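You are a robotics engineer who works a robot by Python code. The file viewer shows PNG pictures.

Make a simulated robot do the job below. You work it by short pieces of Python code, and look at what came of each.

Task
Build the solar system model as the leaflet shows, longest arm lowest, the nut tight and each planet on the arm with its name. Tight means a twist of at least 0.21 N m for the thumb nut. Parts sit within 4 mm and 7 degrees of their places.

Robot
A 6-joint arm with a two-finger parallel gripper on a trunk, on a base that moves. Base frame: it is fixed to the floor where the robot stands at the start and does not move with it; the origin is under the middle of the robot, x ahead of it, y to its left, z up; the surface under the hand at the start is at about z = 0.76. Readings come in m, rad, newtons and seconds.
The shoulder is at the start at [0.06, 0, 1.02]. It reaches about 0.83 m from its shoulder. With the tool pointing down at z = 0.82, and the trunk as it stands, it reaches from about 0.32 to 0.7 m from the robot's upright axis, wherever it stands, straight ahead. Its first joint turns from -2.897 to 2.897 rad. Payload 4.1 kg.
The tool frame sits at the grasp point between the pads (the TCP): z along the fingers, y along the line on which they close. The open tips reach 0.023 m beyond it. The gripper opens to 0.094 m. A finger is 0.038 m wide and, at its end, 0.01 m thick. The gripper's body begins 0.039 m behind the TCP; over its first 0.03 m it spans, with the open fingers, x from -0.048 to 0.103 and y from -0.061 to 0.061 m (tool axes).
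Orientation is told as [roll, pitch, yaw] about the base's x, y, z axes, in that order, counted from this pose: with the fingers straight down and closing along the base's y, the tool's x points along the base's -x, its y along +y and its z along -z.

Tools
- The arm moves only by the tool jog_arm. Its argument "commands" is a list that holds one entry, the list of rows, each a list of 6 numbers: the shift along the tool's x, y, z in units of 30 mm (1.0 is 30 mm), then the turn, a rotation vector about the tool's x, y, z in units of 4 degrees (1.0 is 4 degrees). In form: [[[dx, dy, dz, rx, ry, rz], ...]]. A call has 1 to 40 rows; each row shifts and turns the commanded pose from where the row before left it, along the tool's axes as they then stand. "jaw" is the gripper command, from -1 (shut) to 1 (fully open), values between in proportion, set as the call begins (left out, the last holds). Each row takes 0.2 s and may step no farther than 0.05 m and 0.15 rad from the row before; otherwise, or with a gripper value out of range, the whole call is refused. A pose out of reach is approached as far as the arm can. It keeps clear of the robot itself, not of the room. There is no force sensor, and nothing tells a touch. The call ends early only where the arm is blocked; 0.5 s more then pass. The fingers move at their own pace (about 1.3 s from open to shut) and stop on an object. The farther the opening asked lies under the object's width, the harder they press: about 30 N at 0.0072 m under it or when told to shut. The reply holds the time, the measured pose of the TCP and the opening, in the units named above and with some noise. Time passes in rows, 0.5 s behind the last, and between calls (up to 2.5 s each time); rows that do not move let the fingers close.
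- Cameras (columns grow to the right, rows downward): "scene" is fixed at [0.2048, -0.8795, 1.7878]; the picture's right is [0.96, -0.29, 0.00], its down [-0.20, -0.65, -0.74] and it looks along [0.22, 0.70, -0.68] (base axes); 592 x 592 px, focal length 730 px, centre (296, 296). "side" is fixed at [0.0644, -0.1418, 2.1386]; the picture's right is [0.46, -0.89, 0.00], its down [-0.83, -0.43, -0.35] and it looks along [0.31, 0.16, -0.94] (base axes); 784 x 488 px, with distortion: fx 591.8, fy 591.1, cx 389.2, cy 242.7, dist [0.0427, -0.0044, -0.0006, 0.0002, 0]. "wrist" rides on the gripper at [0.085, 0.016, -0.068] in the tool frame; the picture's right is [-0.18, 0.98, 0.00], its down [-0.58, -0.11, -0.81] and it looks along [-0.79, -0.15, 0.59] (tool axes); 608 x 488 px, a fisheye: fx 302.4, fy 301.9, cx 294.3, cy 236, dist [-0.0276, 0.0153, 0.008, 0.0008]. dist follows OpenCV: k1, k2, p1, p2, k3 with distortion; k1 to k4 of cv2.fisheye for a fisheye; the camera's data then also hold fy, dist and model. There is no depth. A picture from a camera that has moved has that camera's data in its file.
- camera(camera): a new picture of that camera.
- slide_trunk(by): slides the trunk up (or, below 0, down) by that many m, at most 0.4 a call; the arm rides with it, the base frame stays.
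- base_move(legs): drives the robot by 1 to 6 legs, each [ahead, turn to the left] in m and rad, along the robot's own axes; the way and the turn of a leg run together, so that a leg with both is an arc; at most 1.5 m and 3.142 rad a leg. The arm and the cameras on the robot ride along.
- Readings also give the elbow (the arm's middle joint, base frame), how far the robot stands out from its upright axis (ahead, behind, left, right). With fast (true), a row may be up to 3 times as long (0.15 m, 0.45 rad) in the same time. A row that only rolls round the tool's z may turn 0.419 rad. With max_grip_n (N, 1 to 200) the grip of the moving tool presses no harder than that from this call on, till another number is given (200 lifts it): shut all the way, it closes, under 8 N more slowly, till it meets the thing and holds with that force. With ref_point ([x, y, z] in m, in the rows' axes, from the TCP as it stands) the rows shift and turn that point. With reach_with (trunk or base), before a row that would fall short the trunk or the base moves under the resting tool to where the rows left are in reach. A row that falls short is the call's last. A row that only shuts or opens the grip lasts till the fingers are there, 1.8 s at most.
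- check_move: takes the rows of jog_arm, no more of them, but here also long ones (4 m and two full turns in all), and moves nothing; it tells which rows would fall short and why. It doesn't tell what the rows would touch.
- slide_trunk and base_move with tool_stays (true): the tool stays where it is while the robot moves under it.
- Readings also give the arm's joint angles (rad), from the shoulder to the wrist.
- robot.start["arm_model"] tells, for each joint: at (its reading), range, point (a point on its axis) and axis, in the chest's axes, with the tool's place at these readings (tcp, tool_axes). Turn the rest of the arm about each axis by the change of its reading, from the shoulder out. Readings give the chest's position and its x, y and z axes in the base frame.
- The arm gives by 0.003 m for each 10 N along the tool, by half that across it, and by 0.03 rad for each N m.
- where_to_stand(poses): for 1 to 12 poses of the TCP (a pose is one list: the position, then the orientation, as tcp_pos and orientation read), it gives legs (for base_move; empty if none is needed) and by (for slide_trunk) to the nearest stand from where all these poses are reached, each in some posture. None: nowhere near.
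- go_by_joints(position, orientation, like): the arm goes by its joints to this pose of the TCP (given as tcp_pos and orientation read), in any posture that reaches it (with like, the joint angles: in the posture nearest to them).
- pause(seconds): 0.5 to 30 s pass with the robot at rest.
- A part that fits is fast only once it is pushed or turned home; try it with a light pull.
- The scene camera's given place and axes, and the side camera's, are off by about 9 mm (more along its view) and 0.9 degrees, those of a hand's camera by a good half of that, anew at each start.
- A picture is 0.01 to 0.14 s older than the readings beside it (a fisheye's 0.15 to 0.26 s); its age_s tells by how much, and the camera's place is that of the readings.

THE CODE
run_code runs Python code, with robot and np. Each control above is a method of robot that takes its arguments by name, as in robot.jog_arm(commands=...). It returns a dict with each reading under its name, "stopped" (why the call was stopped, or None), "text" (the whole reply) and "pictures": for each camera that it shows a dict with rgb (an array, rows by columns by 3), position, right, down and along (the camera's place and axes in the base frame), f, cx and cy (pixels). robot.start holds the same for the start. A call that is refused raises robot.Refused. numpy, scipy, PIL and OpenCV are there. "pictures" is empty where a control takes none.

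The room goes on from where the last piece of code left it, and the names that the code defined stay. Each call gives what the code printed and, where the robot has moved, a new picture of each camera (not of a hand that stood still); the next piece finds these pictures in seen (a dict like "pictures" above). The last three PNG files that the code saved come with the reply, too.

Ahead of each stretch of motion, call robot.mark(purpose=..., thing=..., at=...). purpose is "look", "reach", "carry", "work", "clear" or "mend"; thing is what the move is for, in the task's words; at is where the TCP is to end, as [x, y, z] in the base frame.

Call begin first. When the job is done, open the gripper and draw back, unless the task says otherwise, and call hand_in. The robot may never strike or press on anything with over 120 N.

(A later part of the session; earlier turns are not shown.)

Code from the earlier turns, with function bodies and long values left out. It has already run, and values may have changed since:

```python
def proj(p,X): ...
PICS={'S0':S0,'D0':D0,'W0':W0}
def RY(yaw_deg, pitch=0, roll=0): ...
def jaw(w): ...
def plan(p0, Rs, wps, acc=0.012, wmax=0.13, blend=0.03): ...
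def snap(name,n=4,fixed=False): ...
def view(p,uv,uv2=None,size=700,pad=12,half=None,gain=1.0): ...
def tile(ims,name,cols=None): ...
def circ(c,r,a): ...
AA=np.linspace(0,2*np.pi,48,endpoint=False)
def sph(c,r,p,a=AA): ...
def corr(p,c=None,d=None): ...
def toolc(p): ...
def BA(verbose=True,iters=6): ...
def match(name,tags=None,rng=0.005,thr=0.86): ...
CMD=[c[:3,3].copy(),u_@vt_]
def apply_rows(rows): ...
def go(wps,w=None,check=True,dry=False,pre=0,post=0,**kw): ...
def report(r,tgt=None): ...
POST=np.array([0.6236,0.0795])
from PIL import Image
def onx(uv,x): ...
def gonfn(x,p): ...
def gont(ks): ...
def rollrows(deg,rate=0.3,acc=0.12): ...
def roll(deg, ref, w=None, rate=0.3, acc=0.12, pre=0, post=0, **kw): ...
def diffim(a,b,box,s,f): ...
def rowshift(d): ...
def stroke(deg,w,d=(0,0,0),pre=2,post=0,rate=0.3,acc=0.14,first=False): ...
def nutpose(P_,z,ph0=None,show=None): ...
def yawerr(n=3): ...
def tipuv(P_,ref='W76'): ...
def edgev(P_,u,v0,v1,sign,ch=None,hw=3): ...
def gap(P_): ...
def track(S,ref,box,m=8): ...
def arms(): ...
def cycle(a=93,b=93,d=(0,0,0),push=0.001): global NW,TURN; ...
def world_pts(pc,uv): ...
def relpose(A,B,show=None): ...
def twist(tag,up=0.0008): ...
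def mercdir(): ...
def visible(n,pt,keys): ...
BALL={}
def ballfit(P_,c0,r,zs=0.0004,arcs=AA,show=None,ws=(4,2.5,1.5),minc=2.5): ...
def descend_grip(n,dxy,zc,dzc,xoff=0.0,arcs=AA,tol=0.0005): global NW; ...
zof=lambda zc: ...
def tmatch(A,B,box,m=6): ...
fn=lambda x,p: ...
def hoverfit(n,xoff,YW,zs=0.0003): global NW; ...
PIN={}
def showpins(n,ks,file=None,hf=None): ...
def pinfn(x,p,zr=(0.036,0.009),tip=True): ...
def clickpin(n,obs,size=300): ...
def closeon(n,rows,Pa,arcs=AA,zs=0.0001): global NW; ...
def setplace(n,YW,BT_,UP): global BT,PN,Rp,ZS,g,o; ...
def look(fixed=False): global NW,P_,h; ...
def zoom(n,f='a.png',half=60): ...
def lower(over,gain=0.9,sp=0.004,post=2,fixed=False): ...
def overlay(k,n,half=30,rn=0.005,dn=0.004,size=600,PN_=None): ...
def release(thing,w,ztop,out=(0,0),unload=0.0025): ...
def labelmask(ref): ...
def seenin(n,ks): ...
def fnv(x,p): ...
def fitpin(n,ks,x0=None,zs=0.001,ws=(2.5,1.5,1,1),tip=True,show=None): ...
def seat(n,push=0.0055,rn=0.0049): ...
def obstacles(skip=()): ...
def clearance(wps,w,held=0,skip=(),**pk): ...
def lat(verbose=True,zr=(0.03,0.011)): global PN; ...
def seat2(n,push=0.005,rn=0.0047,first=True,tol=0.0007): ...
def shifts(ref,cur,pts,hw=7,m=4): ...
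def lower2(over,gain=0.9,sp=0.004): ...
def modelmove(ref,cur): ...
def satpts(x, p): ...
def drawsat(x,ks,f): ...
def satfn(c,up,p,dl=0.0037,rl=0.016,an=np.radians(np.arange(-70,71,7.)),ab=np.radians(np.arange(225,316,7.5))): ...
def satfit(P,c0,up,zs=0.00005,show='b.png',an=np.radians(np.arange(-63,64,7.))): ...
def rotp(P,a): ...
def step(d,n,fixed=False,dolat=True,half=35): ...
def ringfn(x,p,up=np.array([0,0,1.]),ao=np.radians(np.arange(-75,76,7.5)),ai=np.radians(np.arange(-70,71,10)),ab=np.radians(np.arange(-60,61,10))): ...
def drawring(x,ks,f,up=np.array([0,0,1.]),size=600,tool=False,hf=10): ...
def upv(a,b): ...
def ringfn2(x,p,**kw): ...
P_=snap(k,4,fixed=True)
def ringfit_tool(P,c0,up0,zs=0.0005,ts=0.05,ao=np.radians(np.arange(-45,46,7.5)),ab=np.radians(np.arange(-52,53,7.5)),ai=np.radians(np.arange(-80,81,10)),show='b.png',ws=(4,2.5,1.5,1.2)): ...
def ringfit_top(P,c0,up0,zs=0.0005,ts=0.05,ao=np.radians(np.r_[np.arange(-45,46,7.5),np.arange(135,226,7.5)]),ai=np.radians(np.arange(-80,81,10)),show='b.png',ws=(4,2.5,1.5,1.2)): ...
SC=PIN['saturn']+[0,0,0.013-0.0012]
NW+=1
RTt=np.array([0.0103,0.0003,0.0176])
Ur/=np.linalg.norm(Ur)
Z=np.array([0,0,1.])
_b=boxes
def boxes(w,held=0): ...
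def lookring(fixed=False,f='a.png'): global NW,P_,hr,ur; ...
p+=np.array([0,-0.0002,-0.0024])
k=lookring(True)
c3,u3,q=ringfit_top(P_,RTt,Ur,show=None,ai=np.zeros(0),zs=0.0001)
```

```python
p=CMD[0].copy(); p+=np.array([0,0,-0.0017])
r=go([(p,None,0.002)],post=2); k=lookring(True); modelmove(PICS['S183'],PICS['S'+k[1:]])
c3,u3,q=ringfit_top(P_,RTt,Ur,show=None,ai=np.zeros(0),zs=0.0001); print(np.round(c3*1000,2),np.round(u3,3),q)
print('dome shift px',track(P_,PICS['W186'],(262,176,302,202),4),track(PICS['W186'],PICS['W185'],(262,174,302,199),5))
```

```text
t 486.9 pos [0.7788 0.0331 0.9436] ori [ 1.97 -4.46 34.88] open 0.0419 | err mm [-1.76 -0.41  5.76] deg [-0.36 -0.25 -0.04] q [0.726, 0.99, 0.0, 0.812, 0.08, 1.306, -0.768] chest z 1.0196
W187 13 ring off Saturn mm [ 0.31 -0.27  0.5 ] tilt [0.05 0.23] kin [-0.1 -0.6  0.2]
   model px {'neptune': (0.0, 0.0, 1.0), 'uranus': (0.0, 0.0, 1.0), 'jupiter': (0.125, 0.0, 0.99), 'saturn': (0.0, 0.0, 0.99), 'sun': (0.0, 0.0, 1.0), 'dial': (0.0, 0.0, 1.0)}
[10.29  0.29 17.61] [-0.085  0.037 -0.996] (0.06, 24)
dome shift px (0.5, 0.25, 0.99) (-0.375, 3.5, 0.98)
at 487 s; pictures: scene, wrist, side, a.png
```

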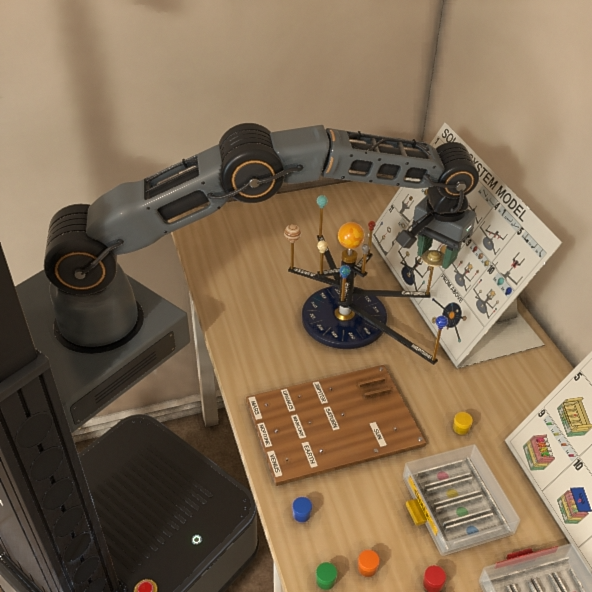

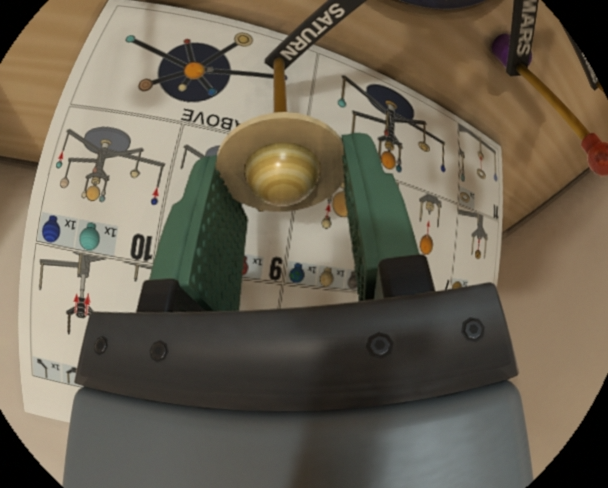

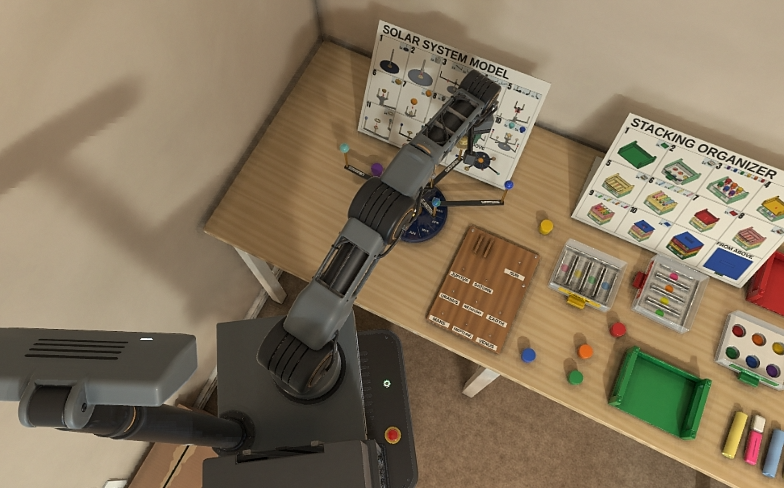

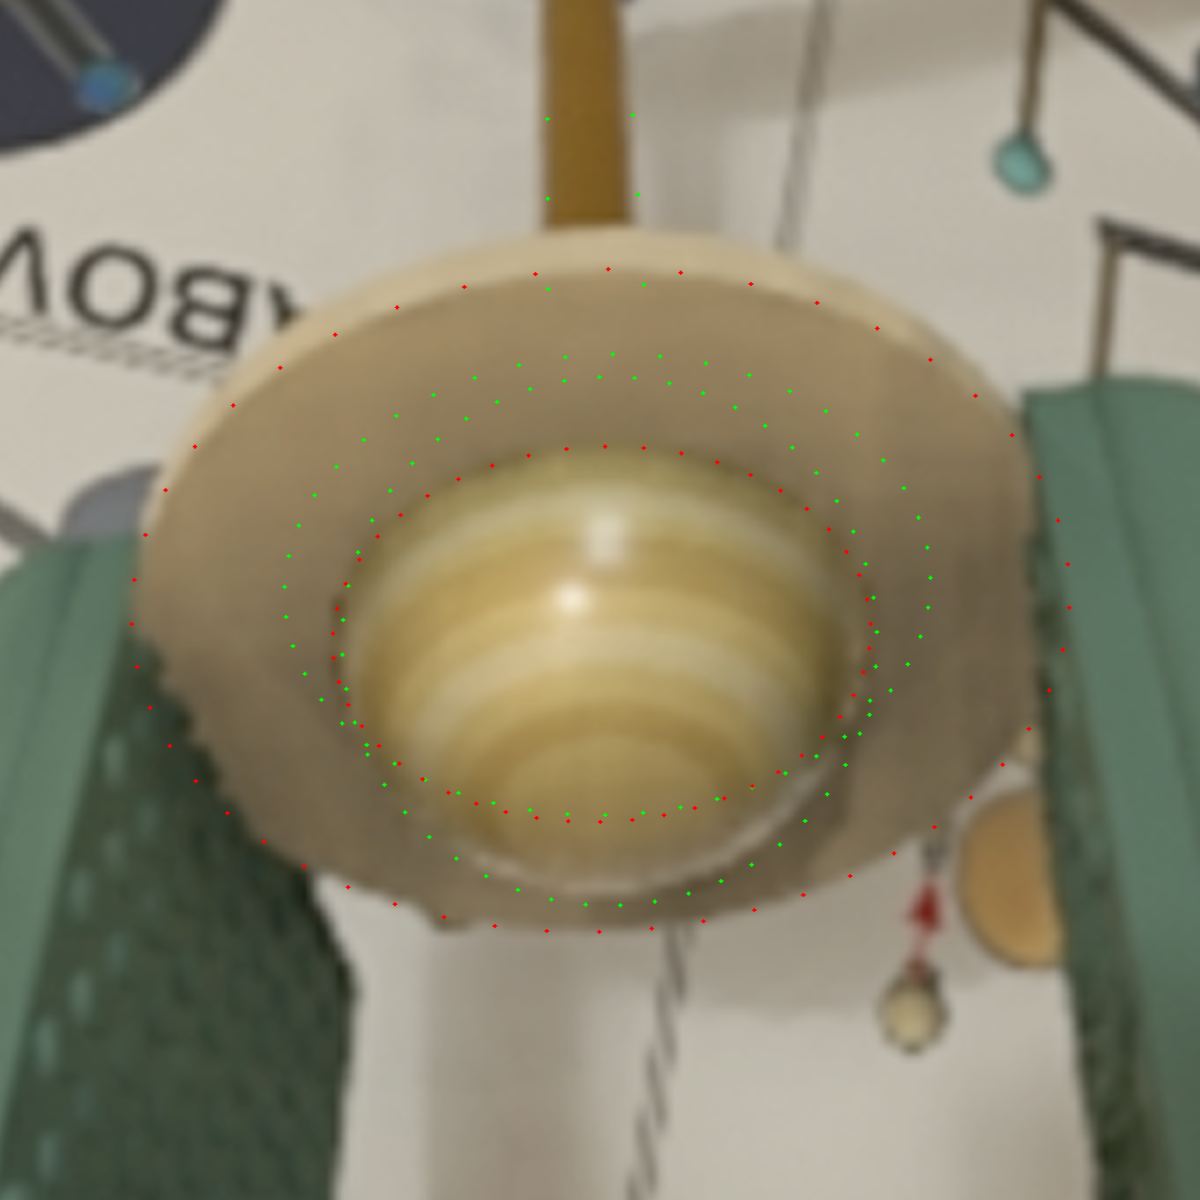

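```python
p=CMD[0].copy(); robot.mark(purpose='clear',thing="Saturn's ring",at=[0.47,-0.10,1.02])
rows=[rowshift([0,0,0.002]),[0.]*6,[0.]*6,[0.]*6]
rr,PP,RM=plan(p+[0,0,0.002],CMD[1],[(p+[-0.002,0,0.04],None,0.02)]); rows+=rr+[[0.]*6]*2
r=robot.jog_arm(commands=[rows],jaw=jaw(0.072),max_grip_n=200); apply_rows(rows); report(r,CMD); assert not r['stopped']
k='W%d'%NW; NW+=1; P_=snap(k,6); m=match(k,tags=('L','B','D')); BA(0,3); tp,tR=toolc(P_)
c0=tR.T@(SC+[0,0,0.0006]-tp); u0=tR.T@Z; c3,u3,q=ringfit_top(P_,c0,u0,ai=np.zeros(0),ao=np.radians(np.r_[np.arange(-90,-39,7.5),np.arange(45,316,7.5)]),zs=0.0002); print(k,m,'ring off Saturn',np.round((tp+tR@c3-SC)*1000,2),'tilt deg',np.round(np.degrees((tR@u3)[:2]),2),q)
```

```text
t 489.0 pos [0.7769 0.033  0.9811] ori [ 1.85 -4.34 34.83] open 0.0721 | err mm [-1.65 -0.48  3.3 ] deg [-0.52 -0.22 -0.1 ] q [0.728, 0.955, 0.0, 0.763, 0.079, 1.389, -0.761] chest z 1.0195
W188 20 ring off Saturn [0.37 0.03 0.7 ] tilt deg [-0.31  0.29] (0.06, 41)
at 489 s; pictures: scene, wrist, side, b.png
```

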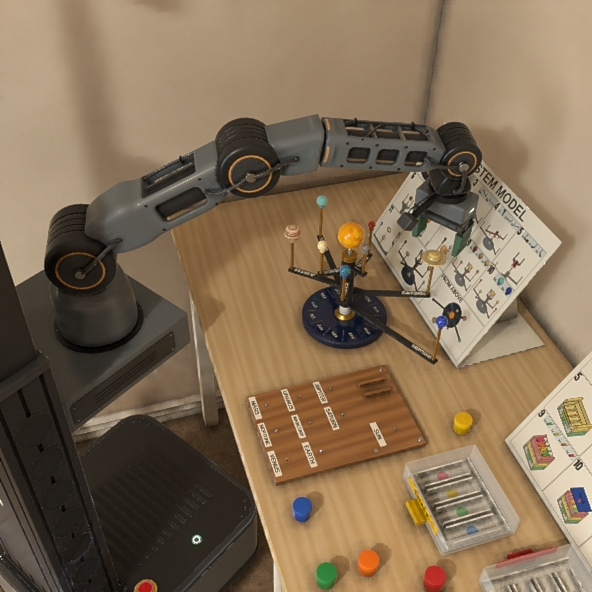

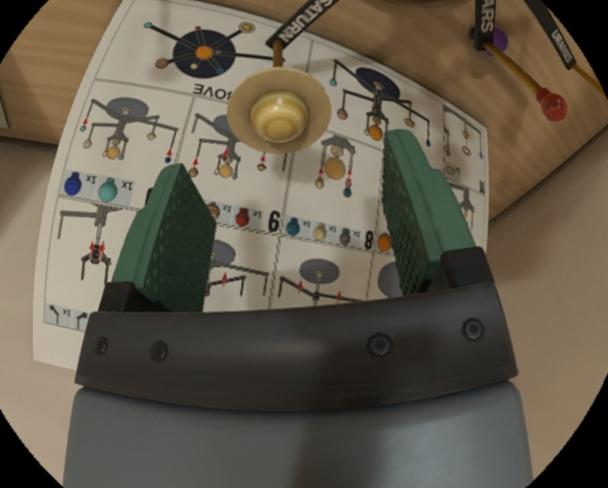

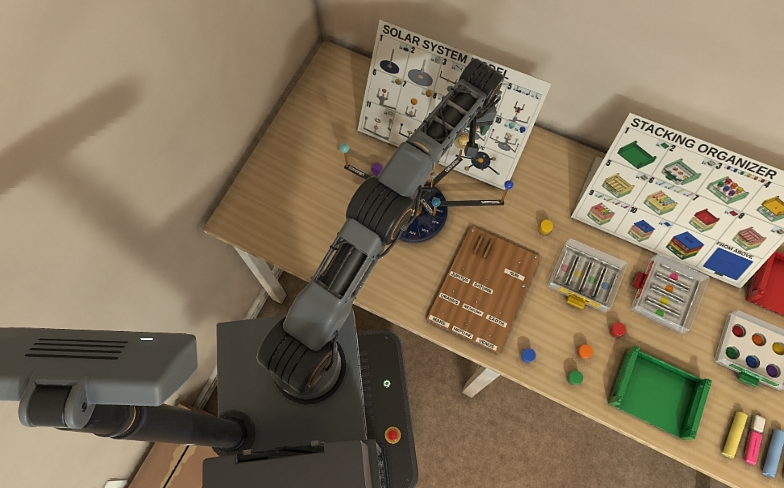

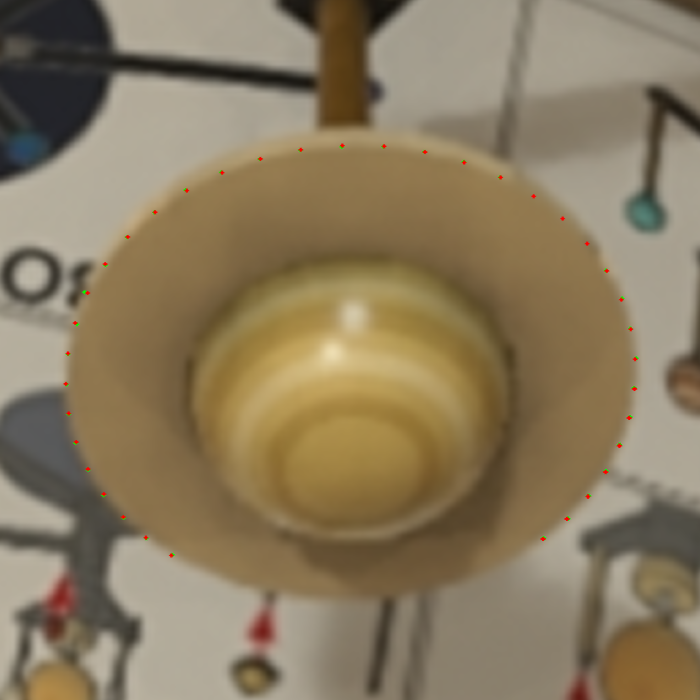

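```python
boxes=_b
wps=[(np.array([0.715,-0.055,1.005]),RY(38),0.04,0.04),(np.array([0.48,-0.11,1.0]),RY(48),0.04)]
clearance(wps,0.09)
r=go(wps,w=0.094,post=2)
k='W%d'%NW; NW+=1; P_=snap(k,8,fixed=True); m=match(k,tags=('L','B','D')); BA(0,3); print(k,m); KF=k
Image.fromarray(PICS['S'+k[1:]]['rgb'][175:385,255:485]).resize((1380,1260),Image.BICUBIC).save('a.png')
Image.fromarray(PICS['D'+k[1:]]['rgb'][115:255,325:535]).resize((1470,980),Image.BICUBIC).save('b.png')
```

```text
13 rows; nearest: [((0.0359, 0), ('finger', 'saturn')), ((0.039, 7), ('finger', 'earth')), ((0.0507, 5), ('finger', 'mercury')), ((0.0637, 4), ('finger', 'neptune')), ((0.0742, 0), ('body', 'saturn')), ((0.0794, 2), ('body', 'sun'))]
t 492.2 pos [ 0.4787 -0.1103  1.0025] ori [-0.48  0.19 48.06] open 0.0939 | err mm [-1.31 -0.31  2.46] deg [-0.46 -0.23  0.07] q [1.182, 0.134, 0.0, 1.984, -0.003, 1.014, -1.429] chest z 1.0195
W189 28
at 492 s; pictures: scene, wrist, side, a.png, b.png
```

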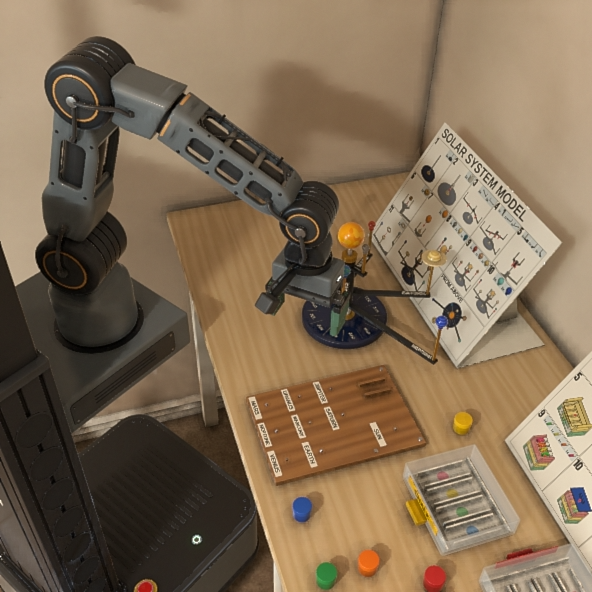

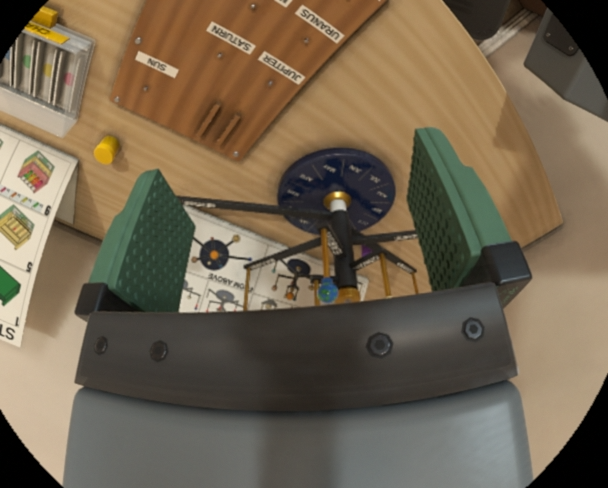

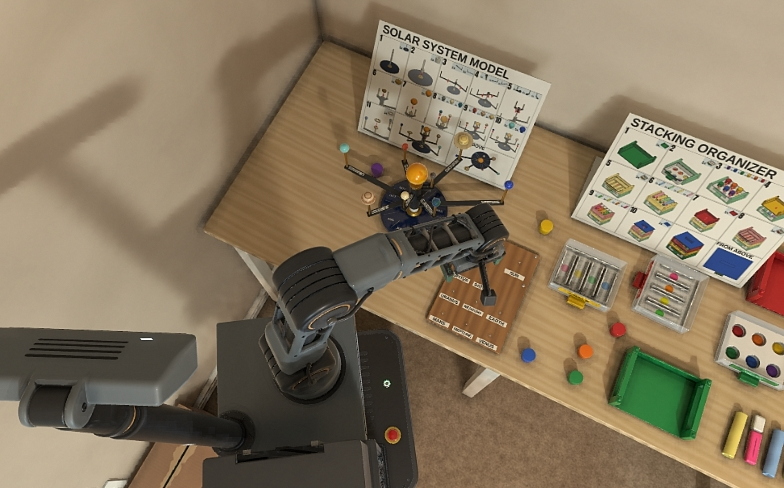

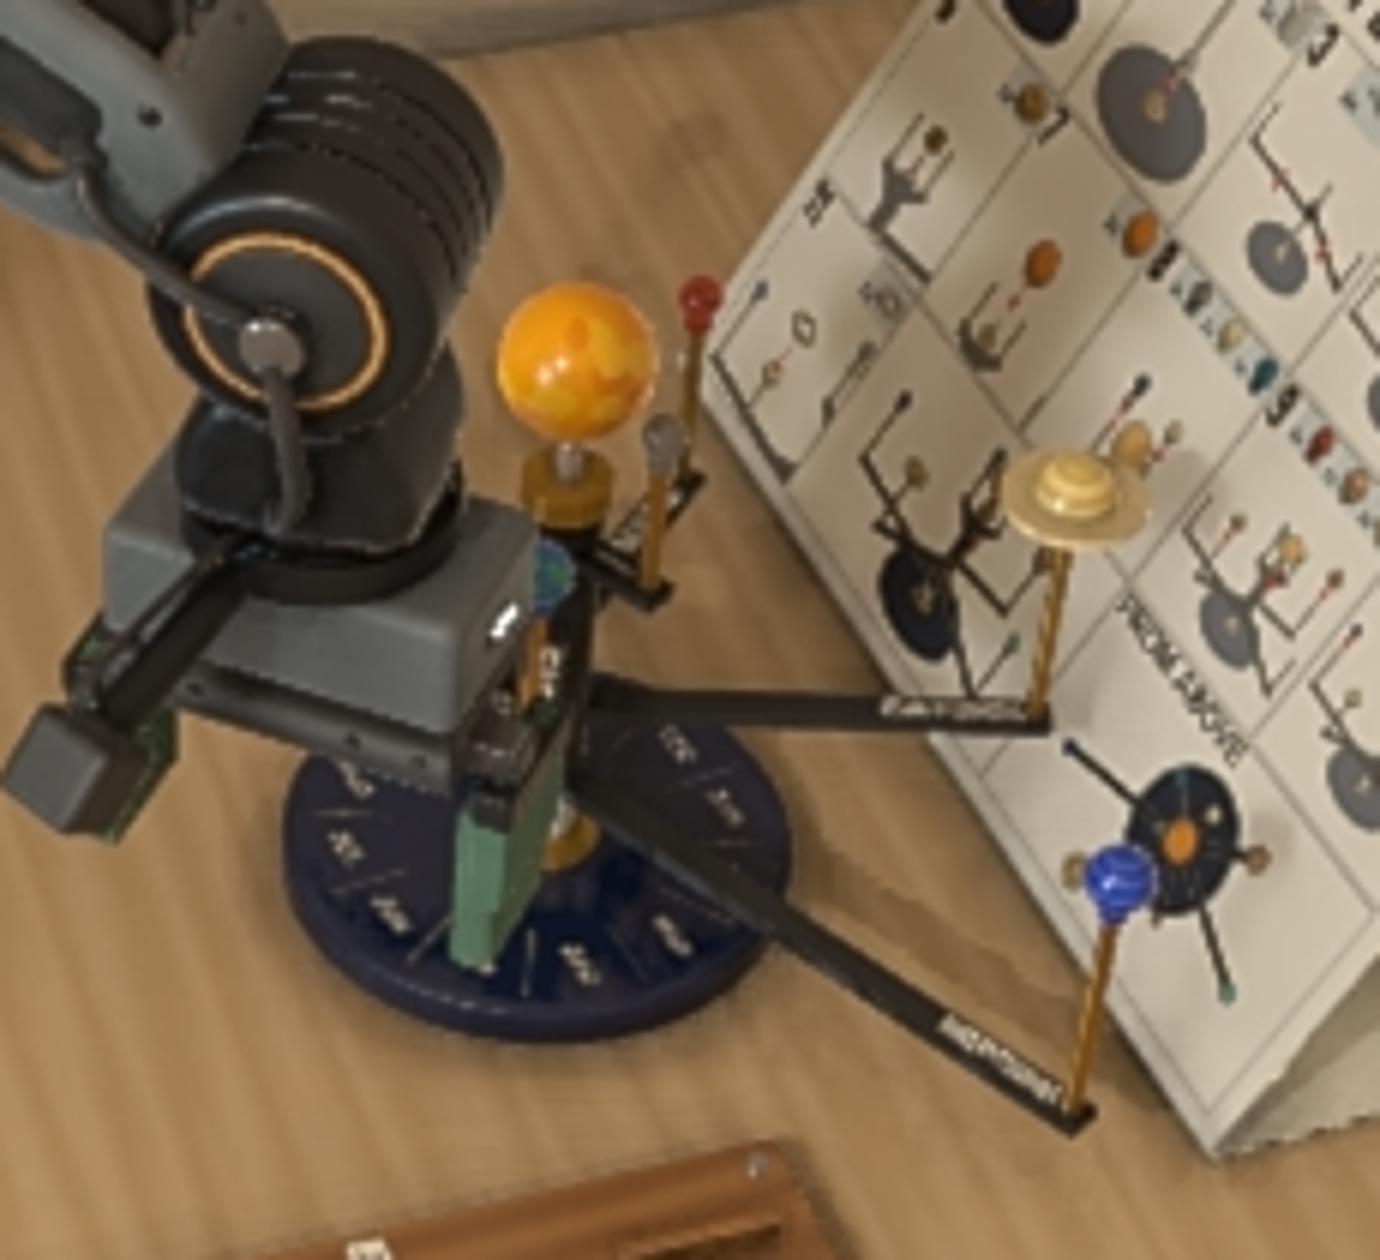

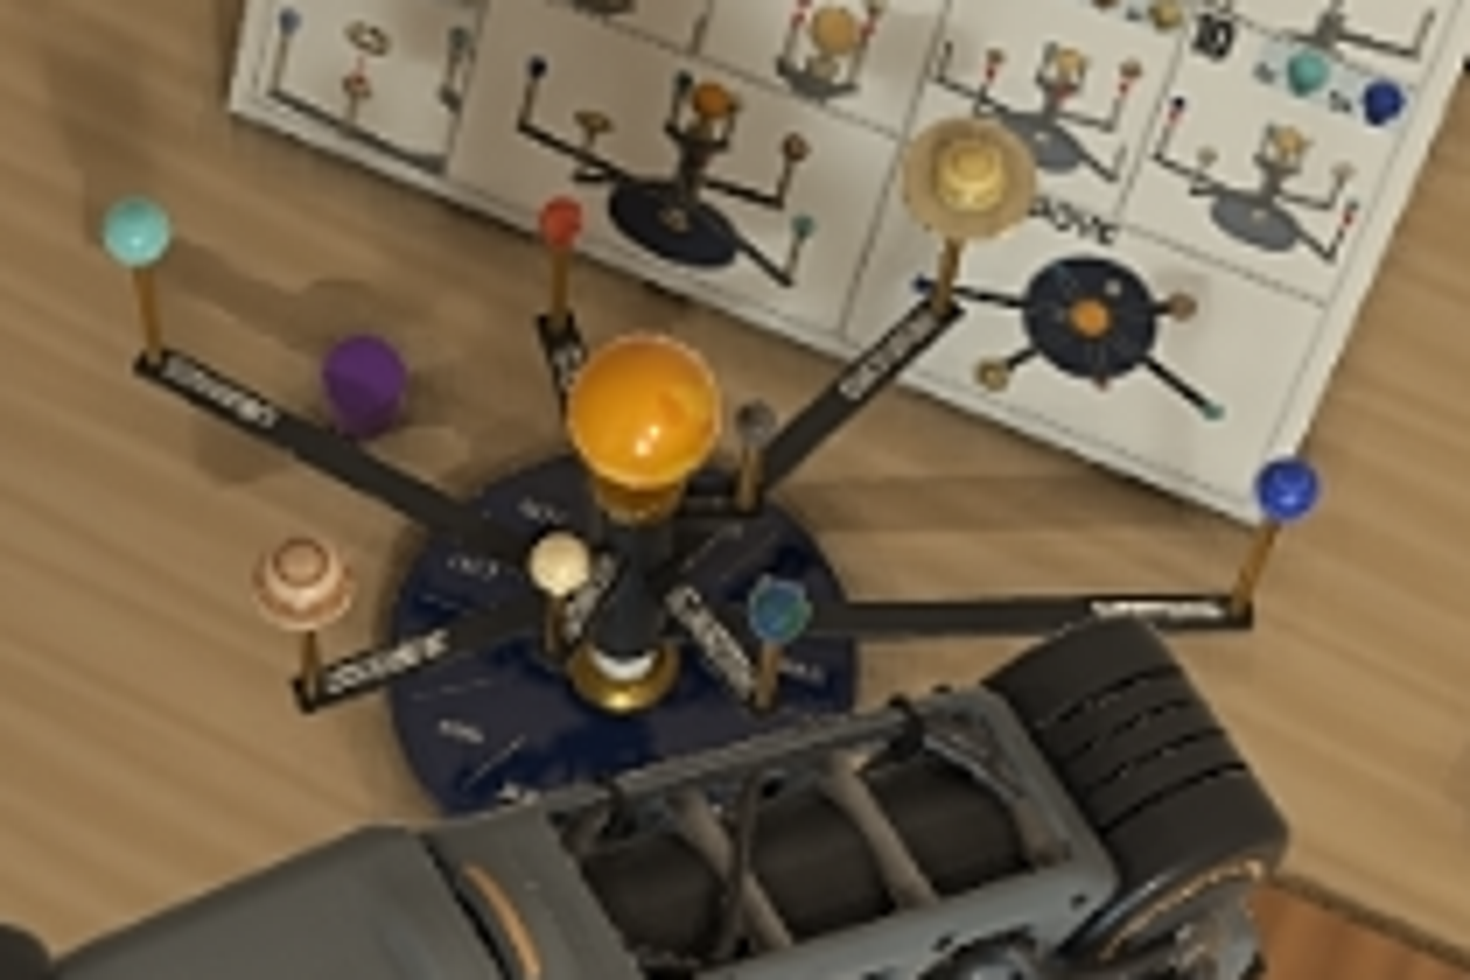

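```python
ims=[]
for key in ('D189','S187'):
    pc=corr(PICS[key])
    for n in ['mercury','venus','earth','mars','jupiter','saturn','uranus','neptune']:
        c=PIN[n]+[0,0,BALL[n][3]-0.0012]; ims.append(view(pc,proj(pc,sph(c,BALL[n][3],pc,AA[::3])[0]),size=225,half=14,gain=1.2))
tile(ims,'a.png',cols=8)
ims=[]
for key in ('W139','W140','W145'):
    pc=corr(PICS[key]); ims.append(view(pc,proj(pc,circ(np.array([*POST,0.9235]),0.0135,AA[::4])[0]),size=450,half=50,gain=1.5))
for key in ('S129','S170','S189'):
    pc=corr(PICS[key]); ims.append(view(pc,proj(pc,np.array([[*POST,0.92]])),size=450,half=16,gain=1.5))
tile(ims,'b.png',cols=3)
a=np.hstack([robot.start['pictures']['scene']['rgb'],PICS['S189']['rgb'].astype(np.uint8)]); b_=np.hstack([robot.start['pictures']['side']['rgb'][:,200:792],PICS['D189']['rgb'].astype(np.uint8)[:,200:792]])
W=max(a.shape[1],b_.shape[1]); b_=np.pad(b_,((0,0),(0,W-b_.shape[1]),(0,0))); Image.fromarray(np.vstack([a,b_])).resize((int(W*1.4),int((a.shape[0]+b_.shape[0])*1.4)),Image.BICUBIC).save('c.png')
modelmove(PICS['S129'],PICS['S187'])
```

```text
model px {'neptune': (0.5, -0.125, 0.96), 'uranus': (-0.125, 0.25, 0.97), 'jupiter': (4.0, -4.0, 0.21), 'saturn': (0.125, -0.25, 0.93), 'sun': (0.125, 0.125, 0.78), 'dial': (-2.75, 3.75, 0.17)}
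at 492 s; pictures: a.png, b.png, c.png
```

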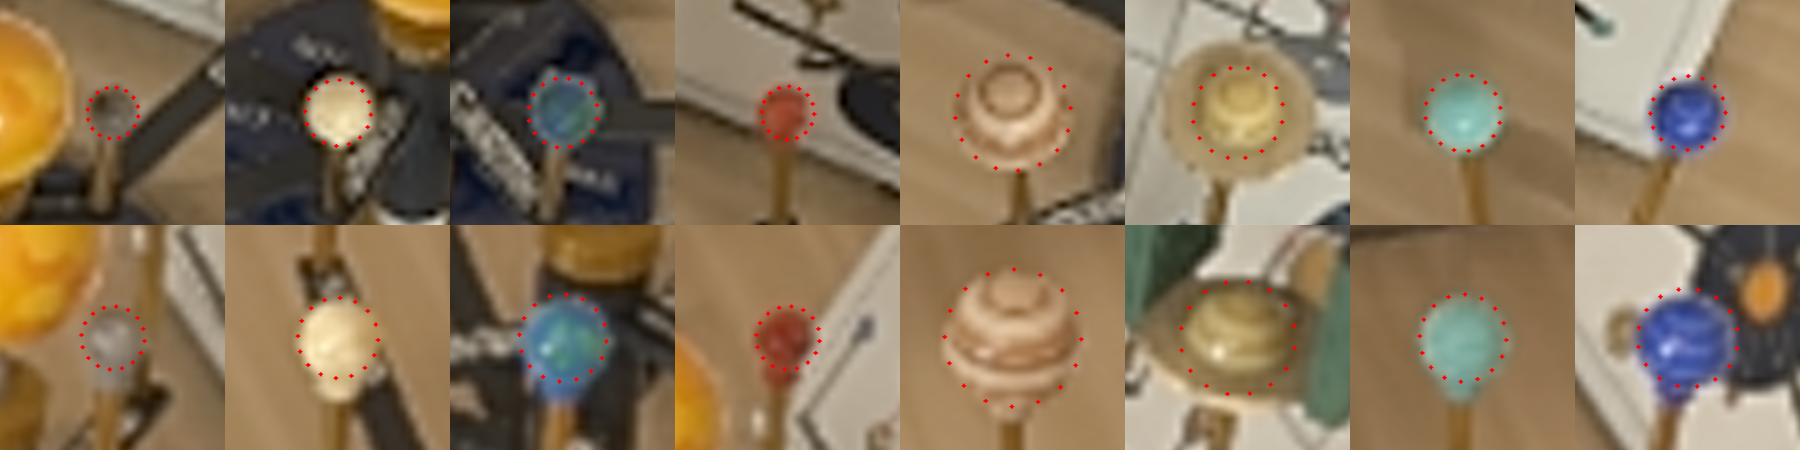

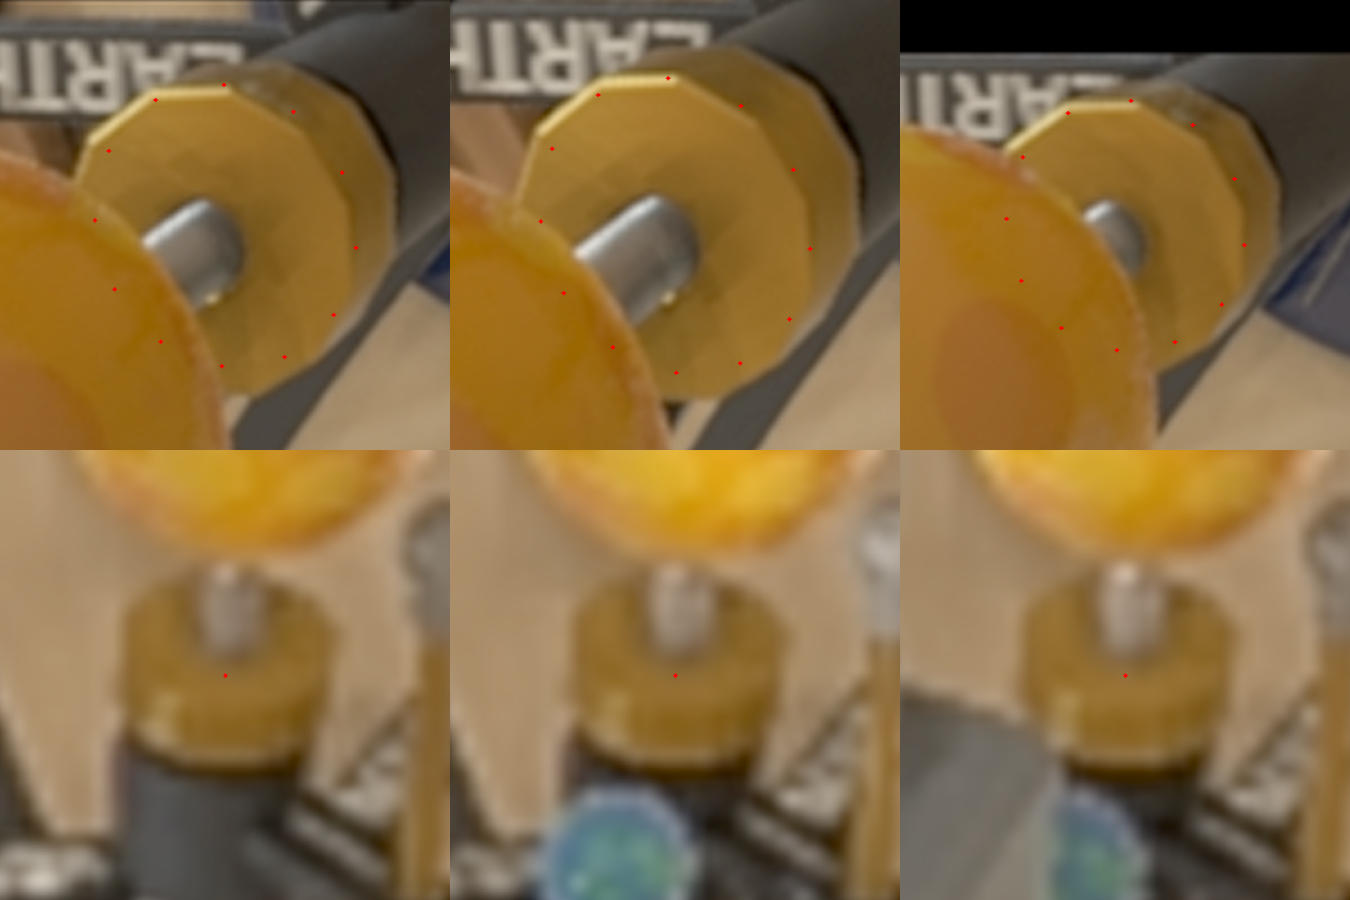

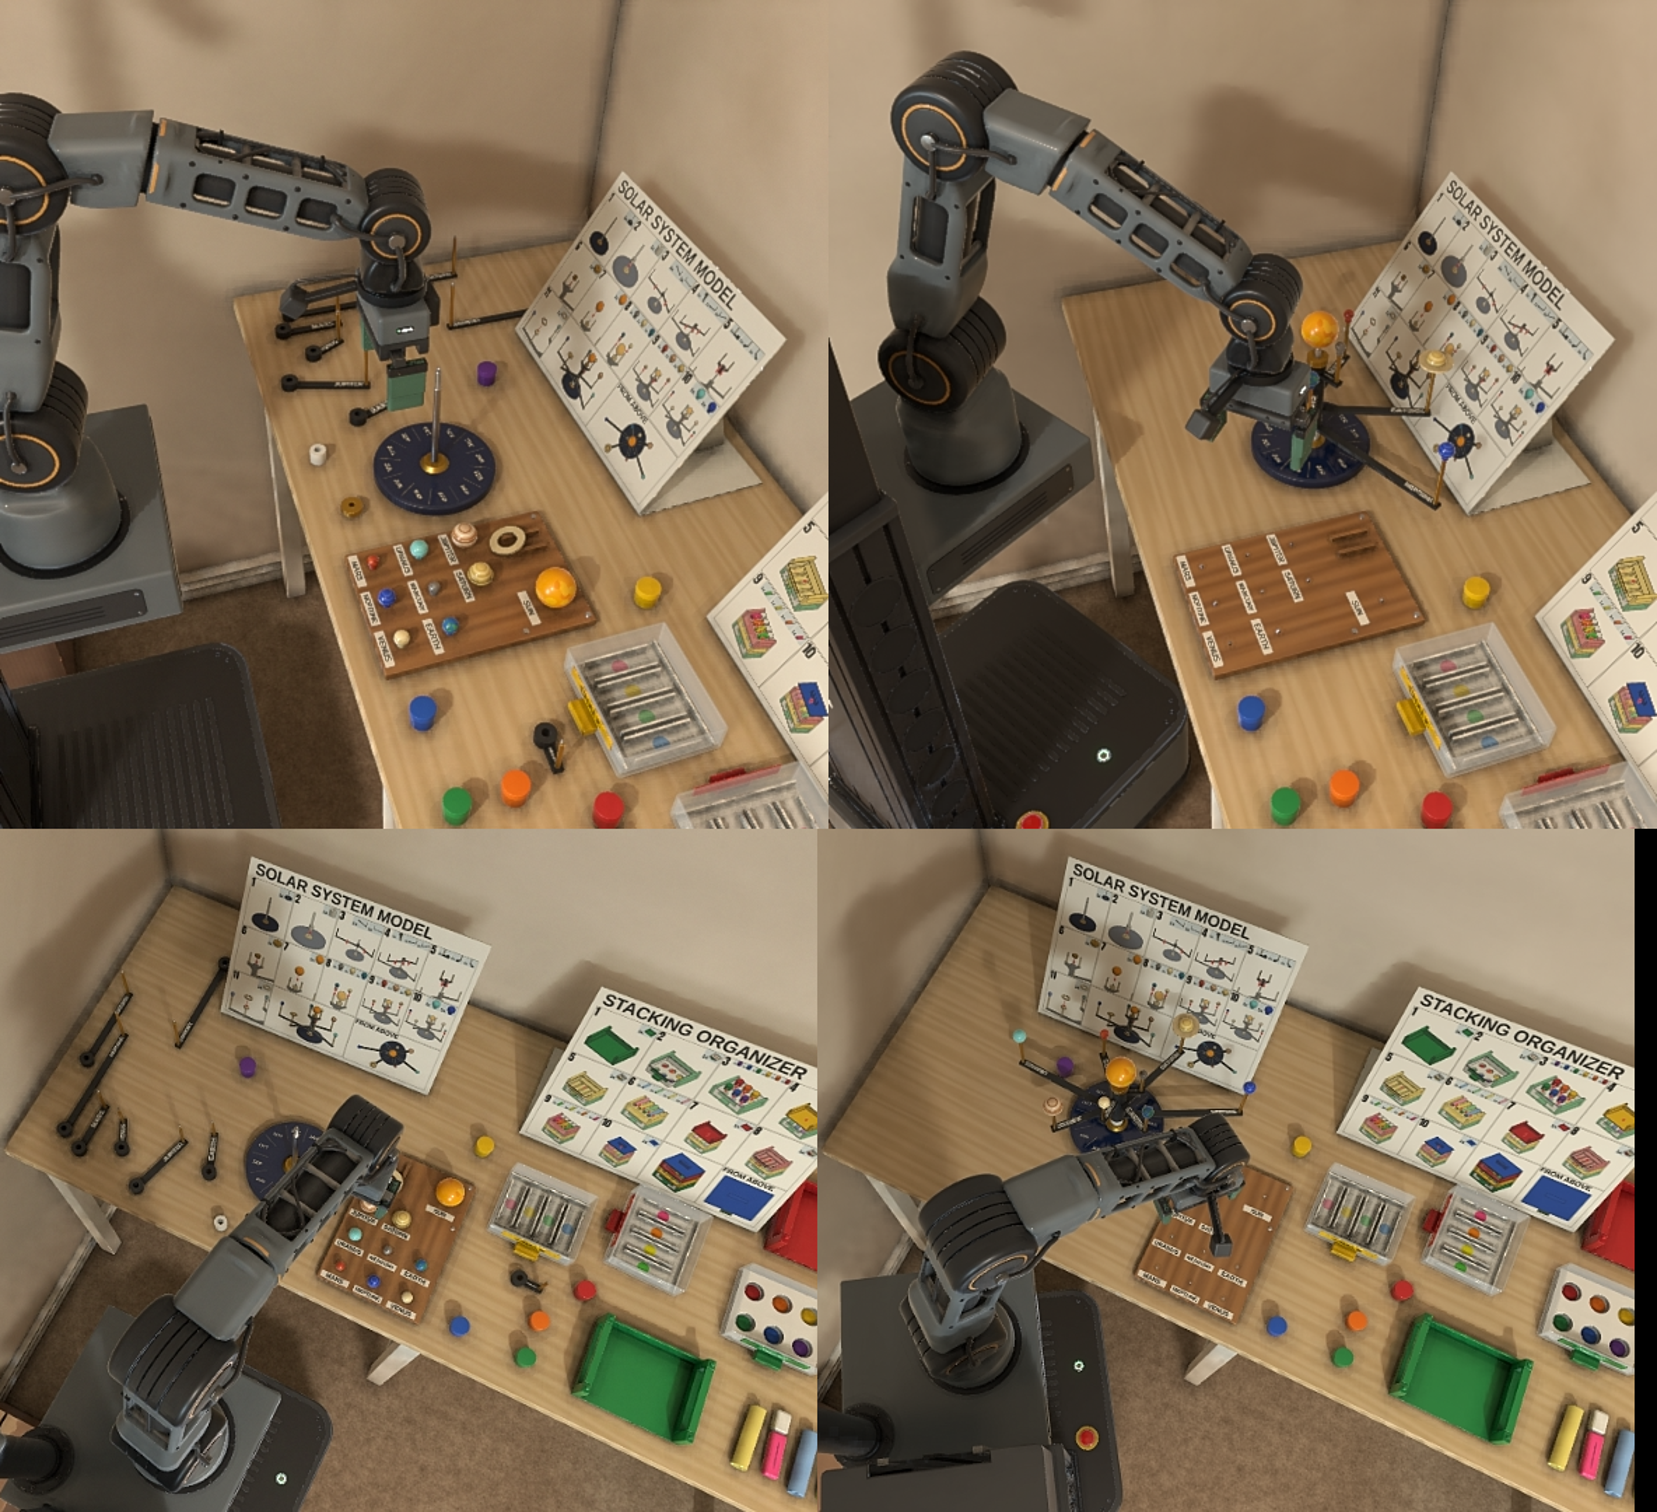

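Request:
hand_in()

```text
Handed in.
```

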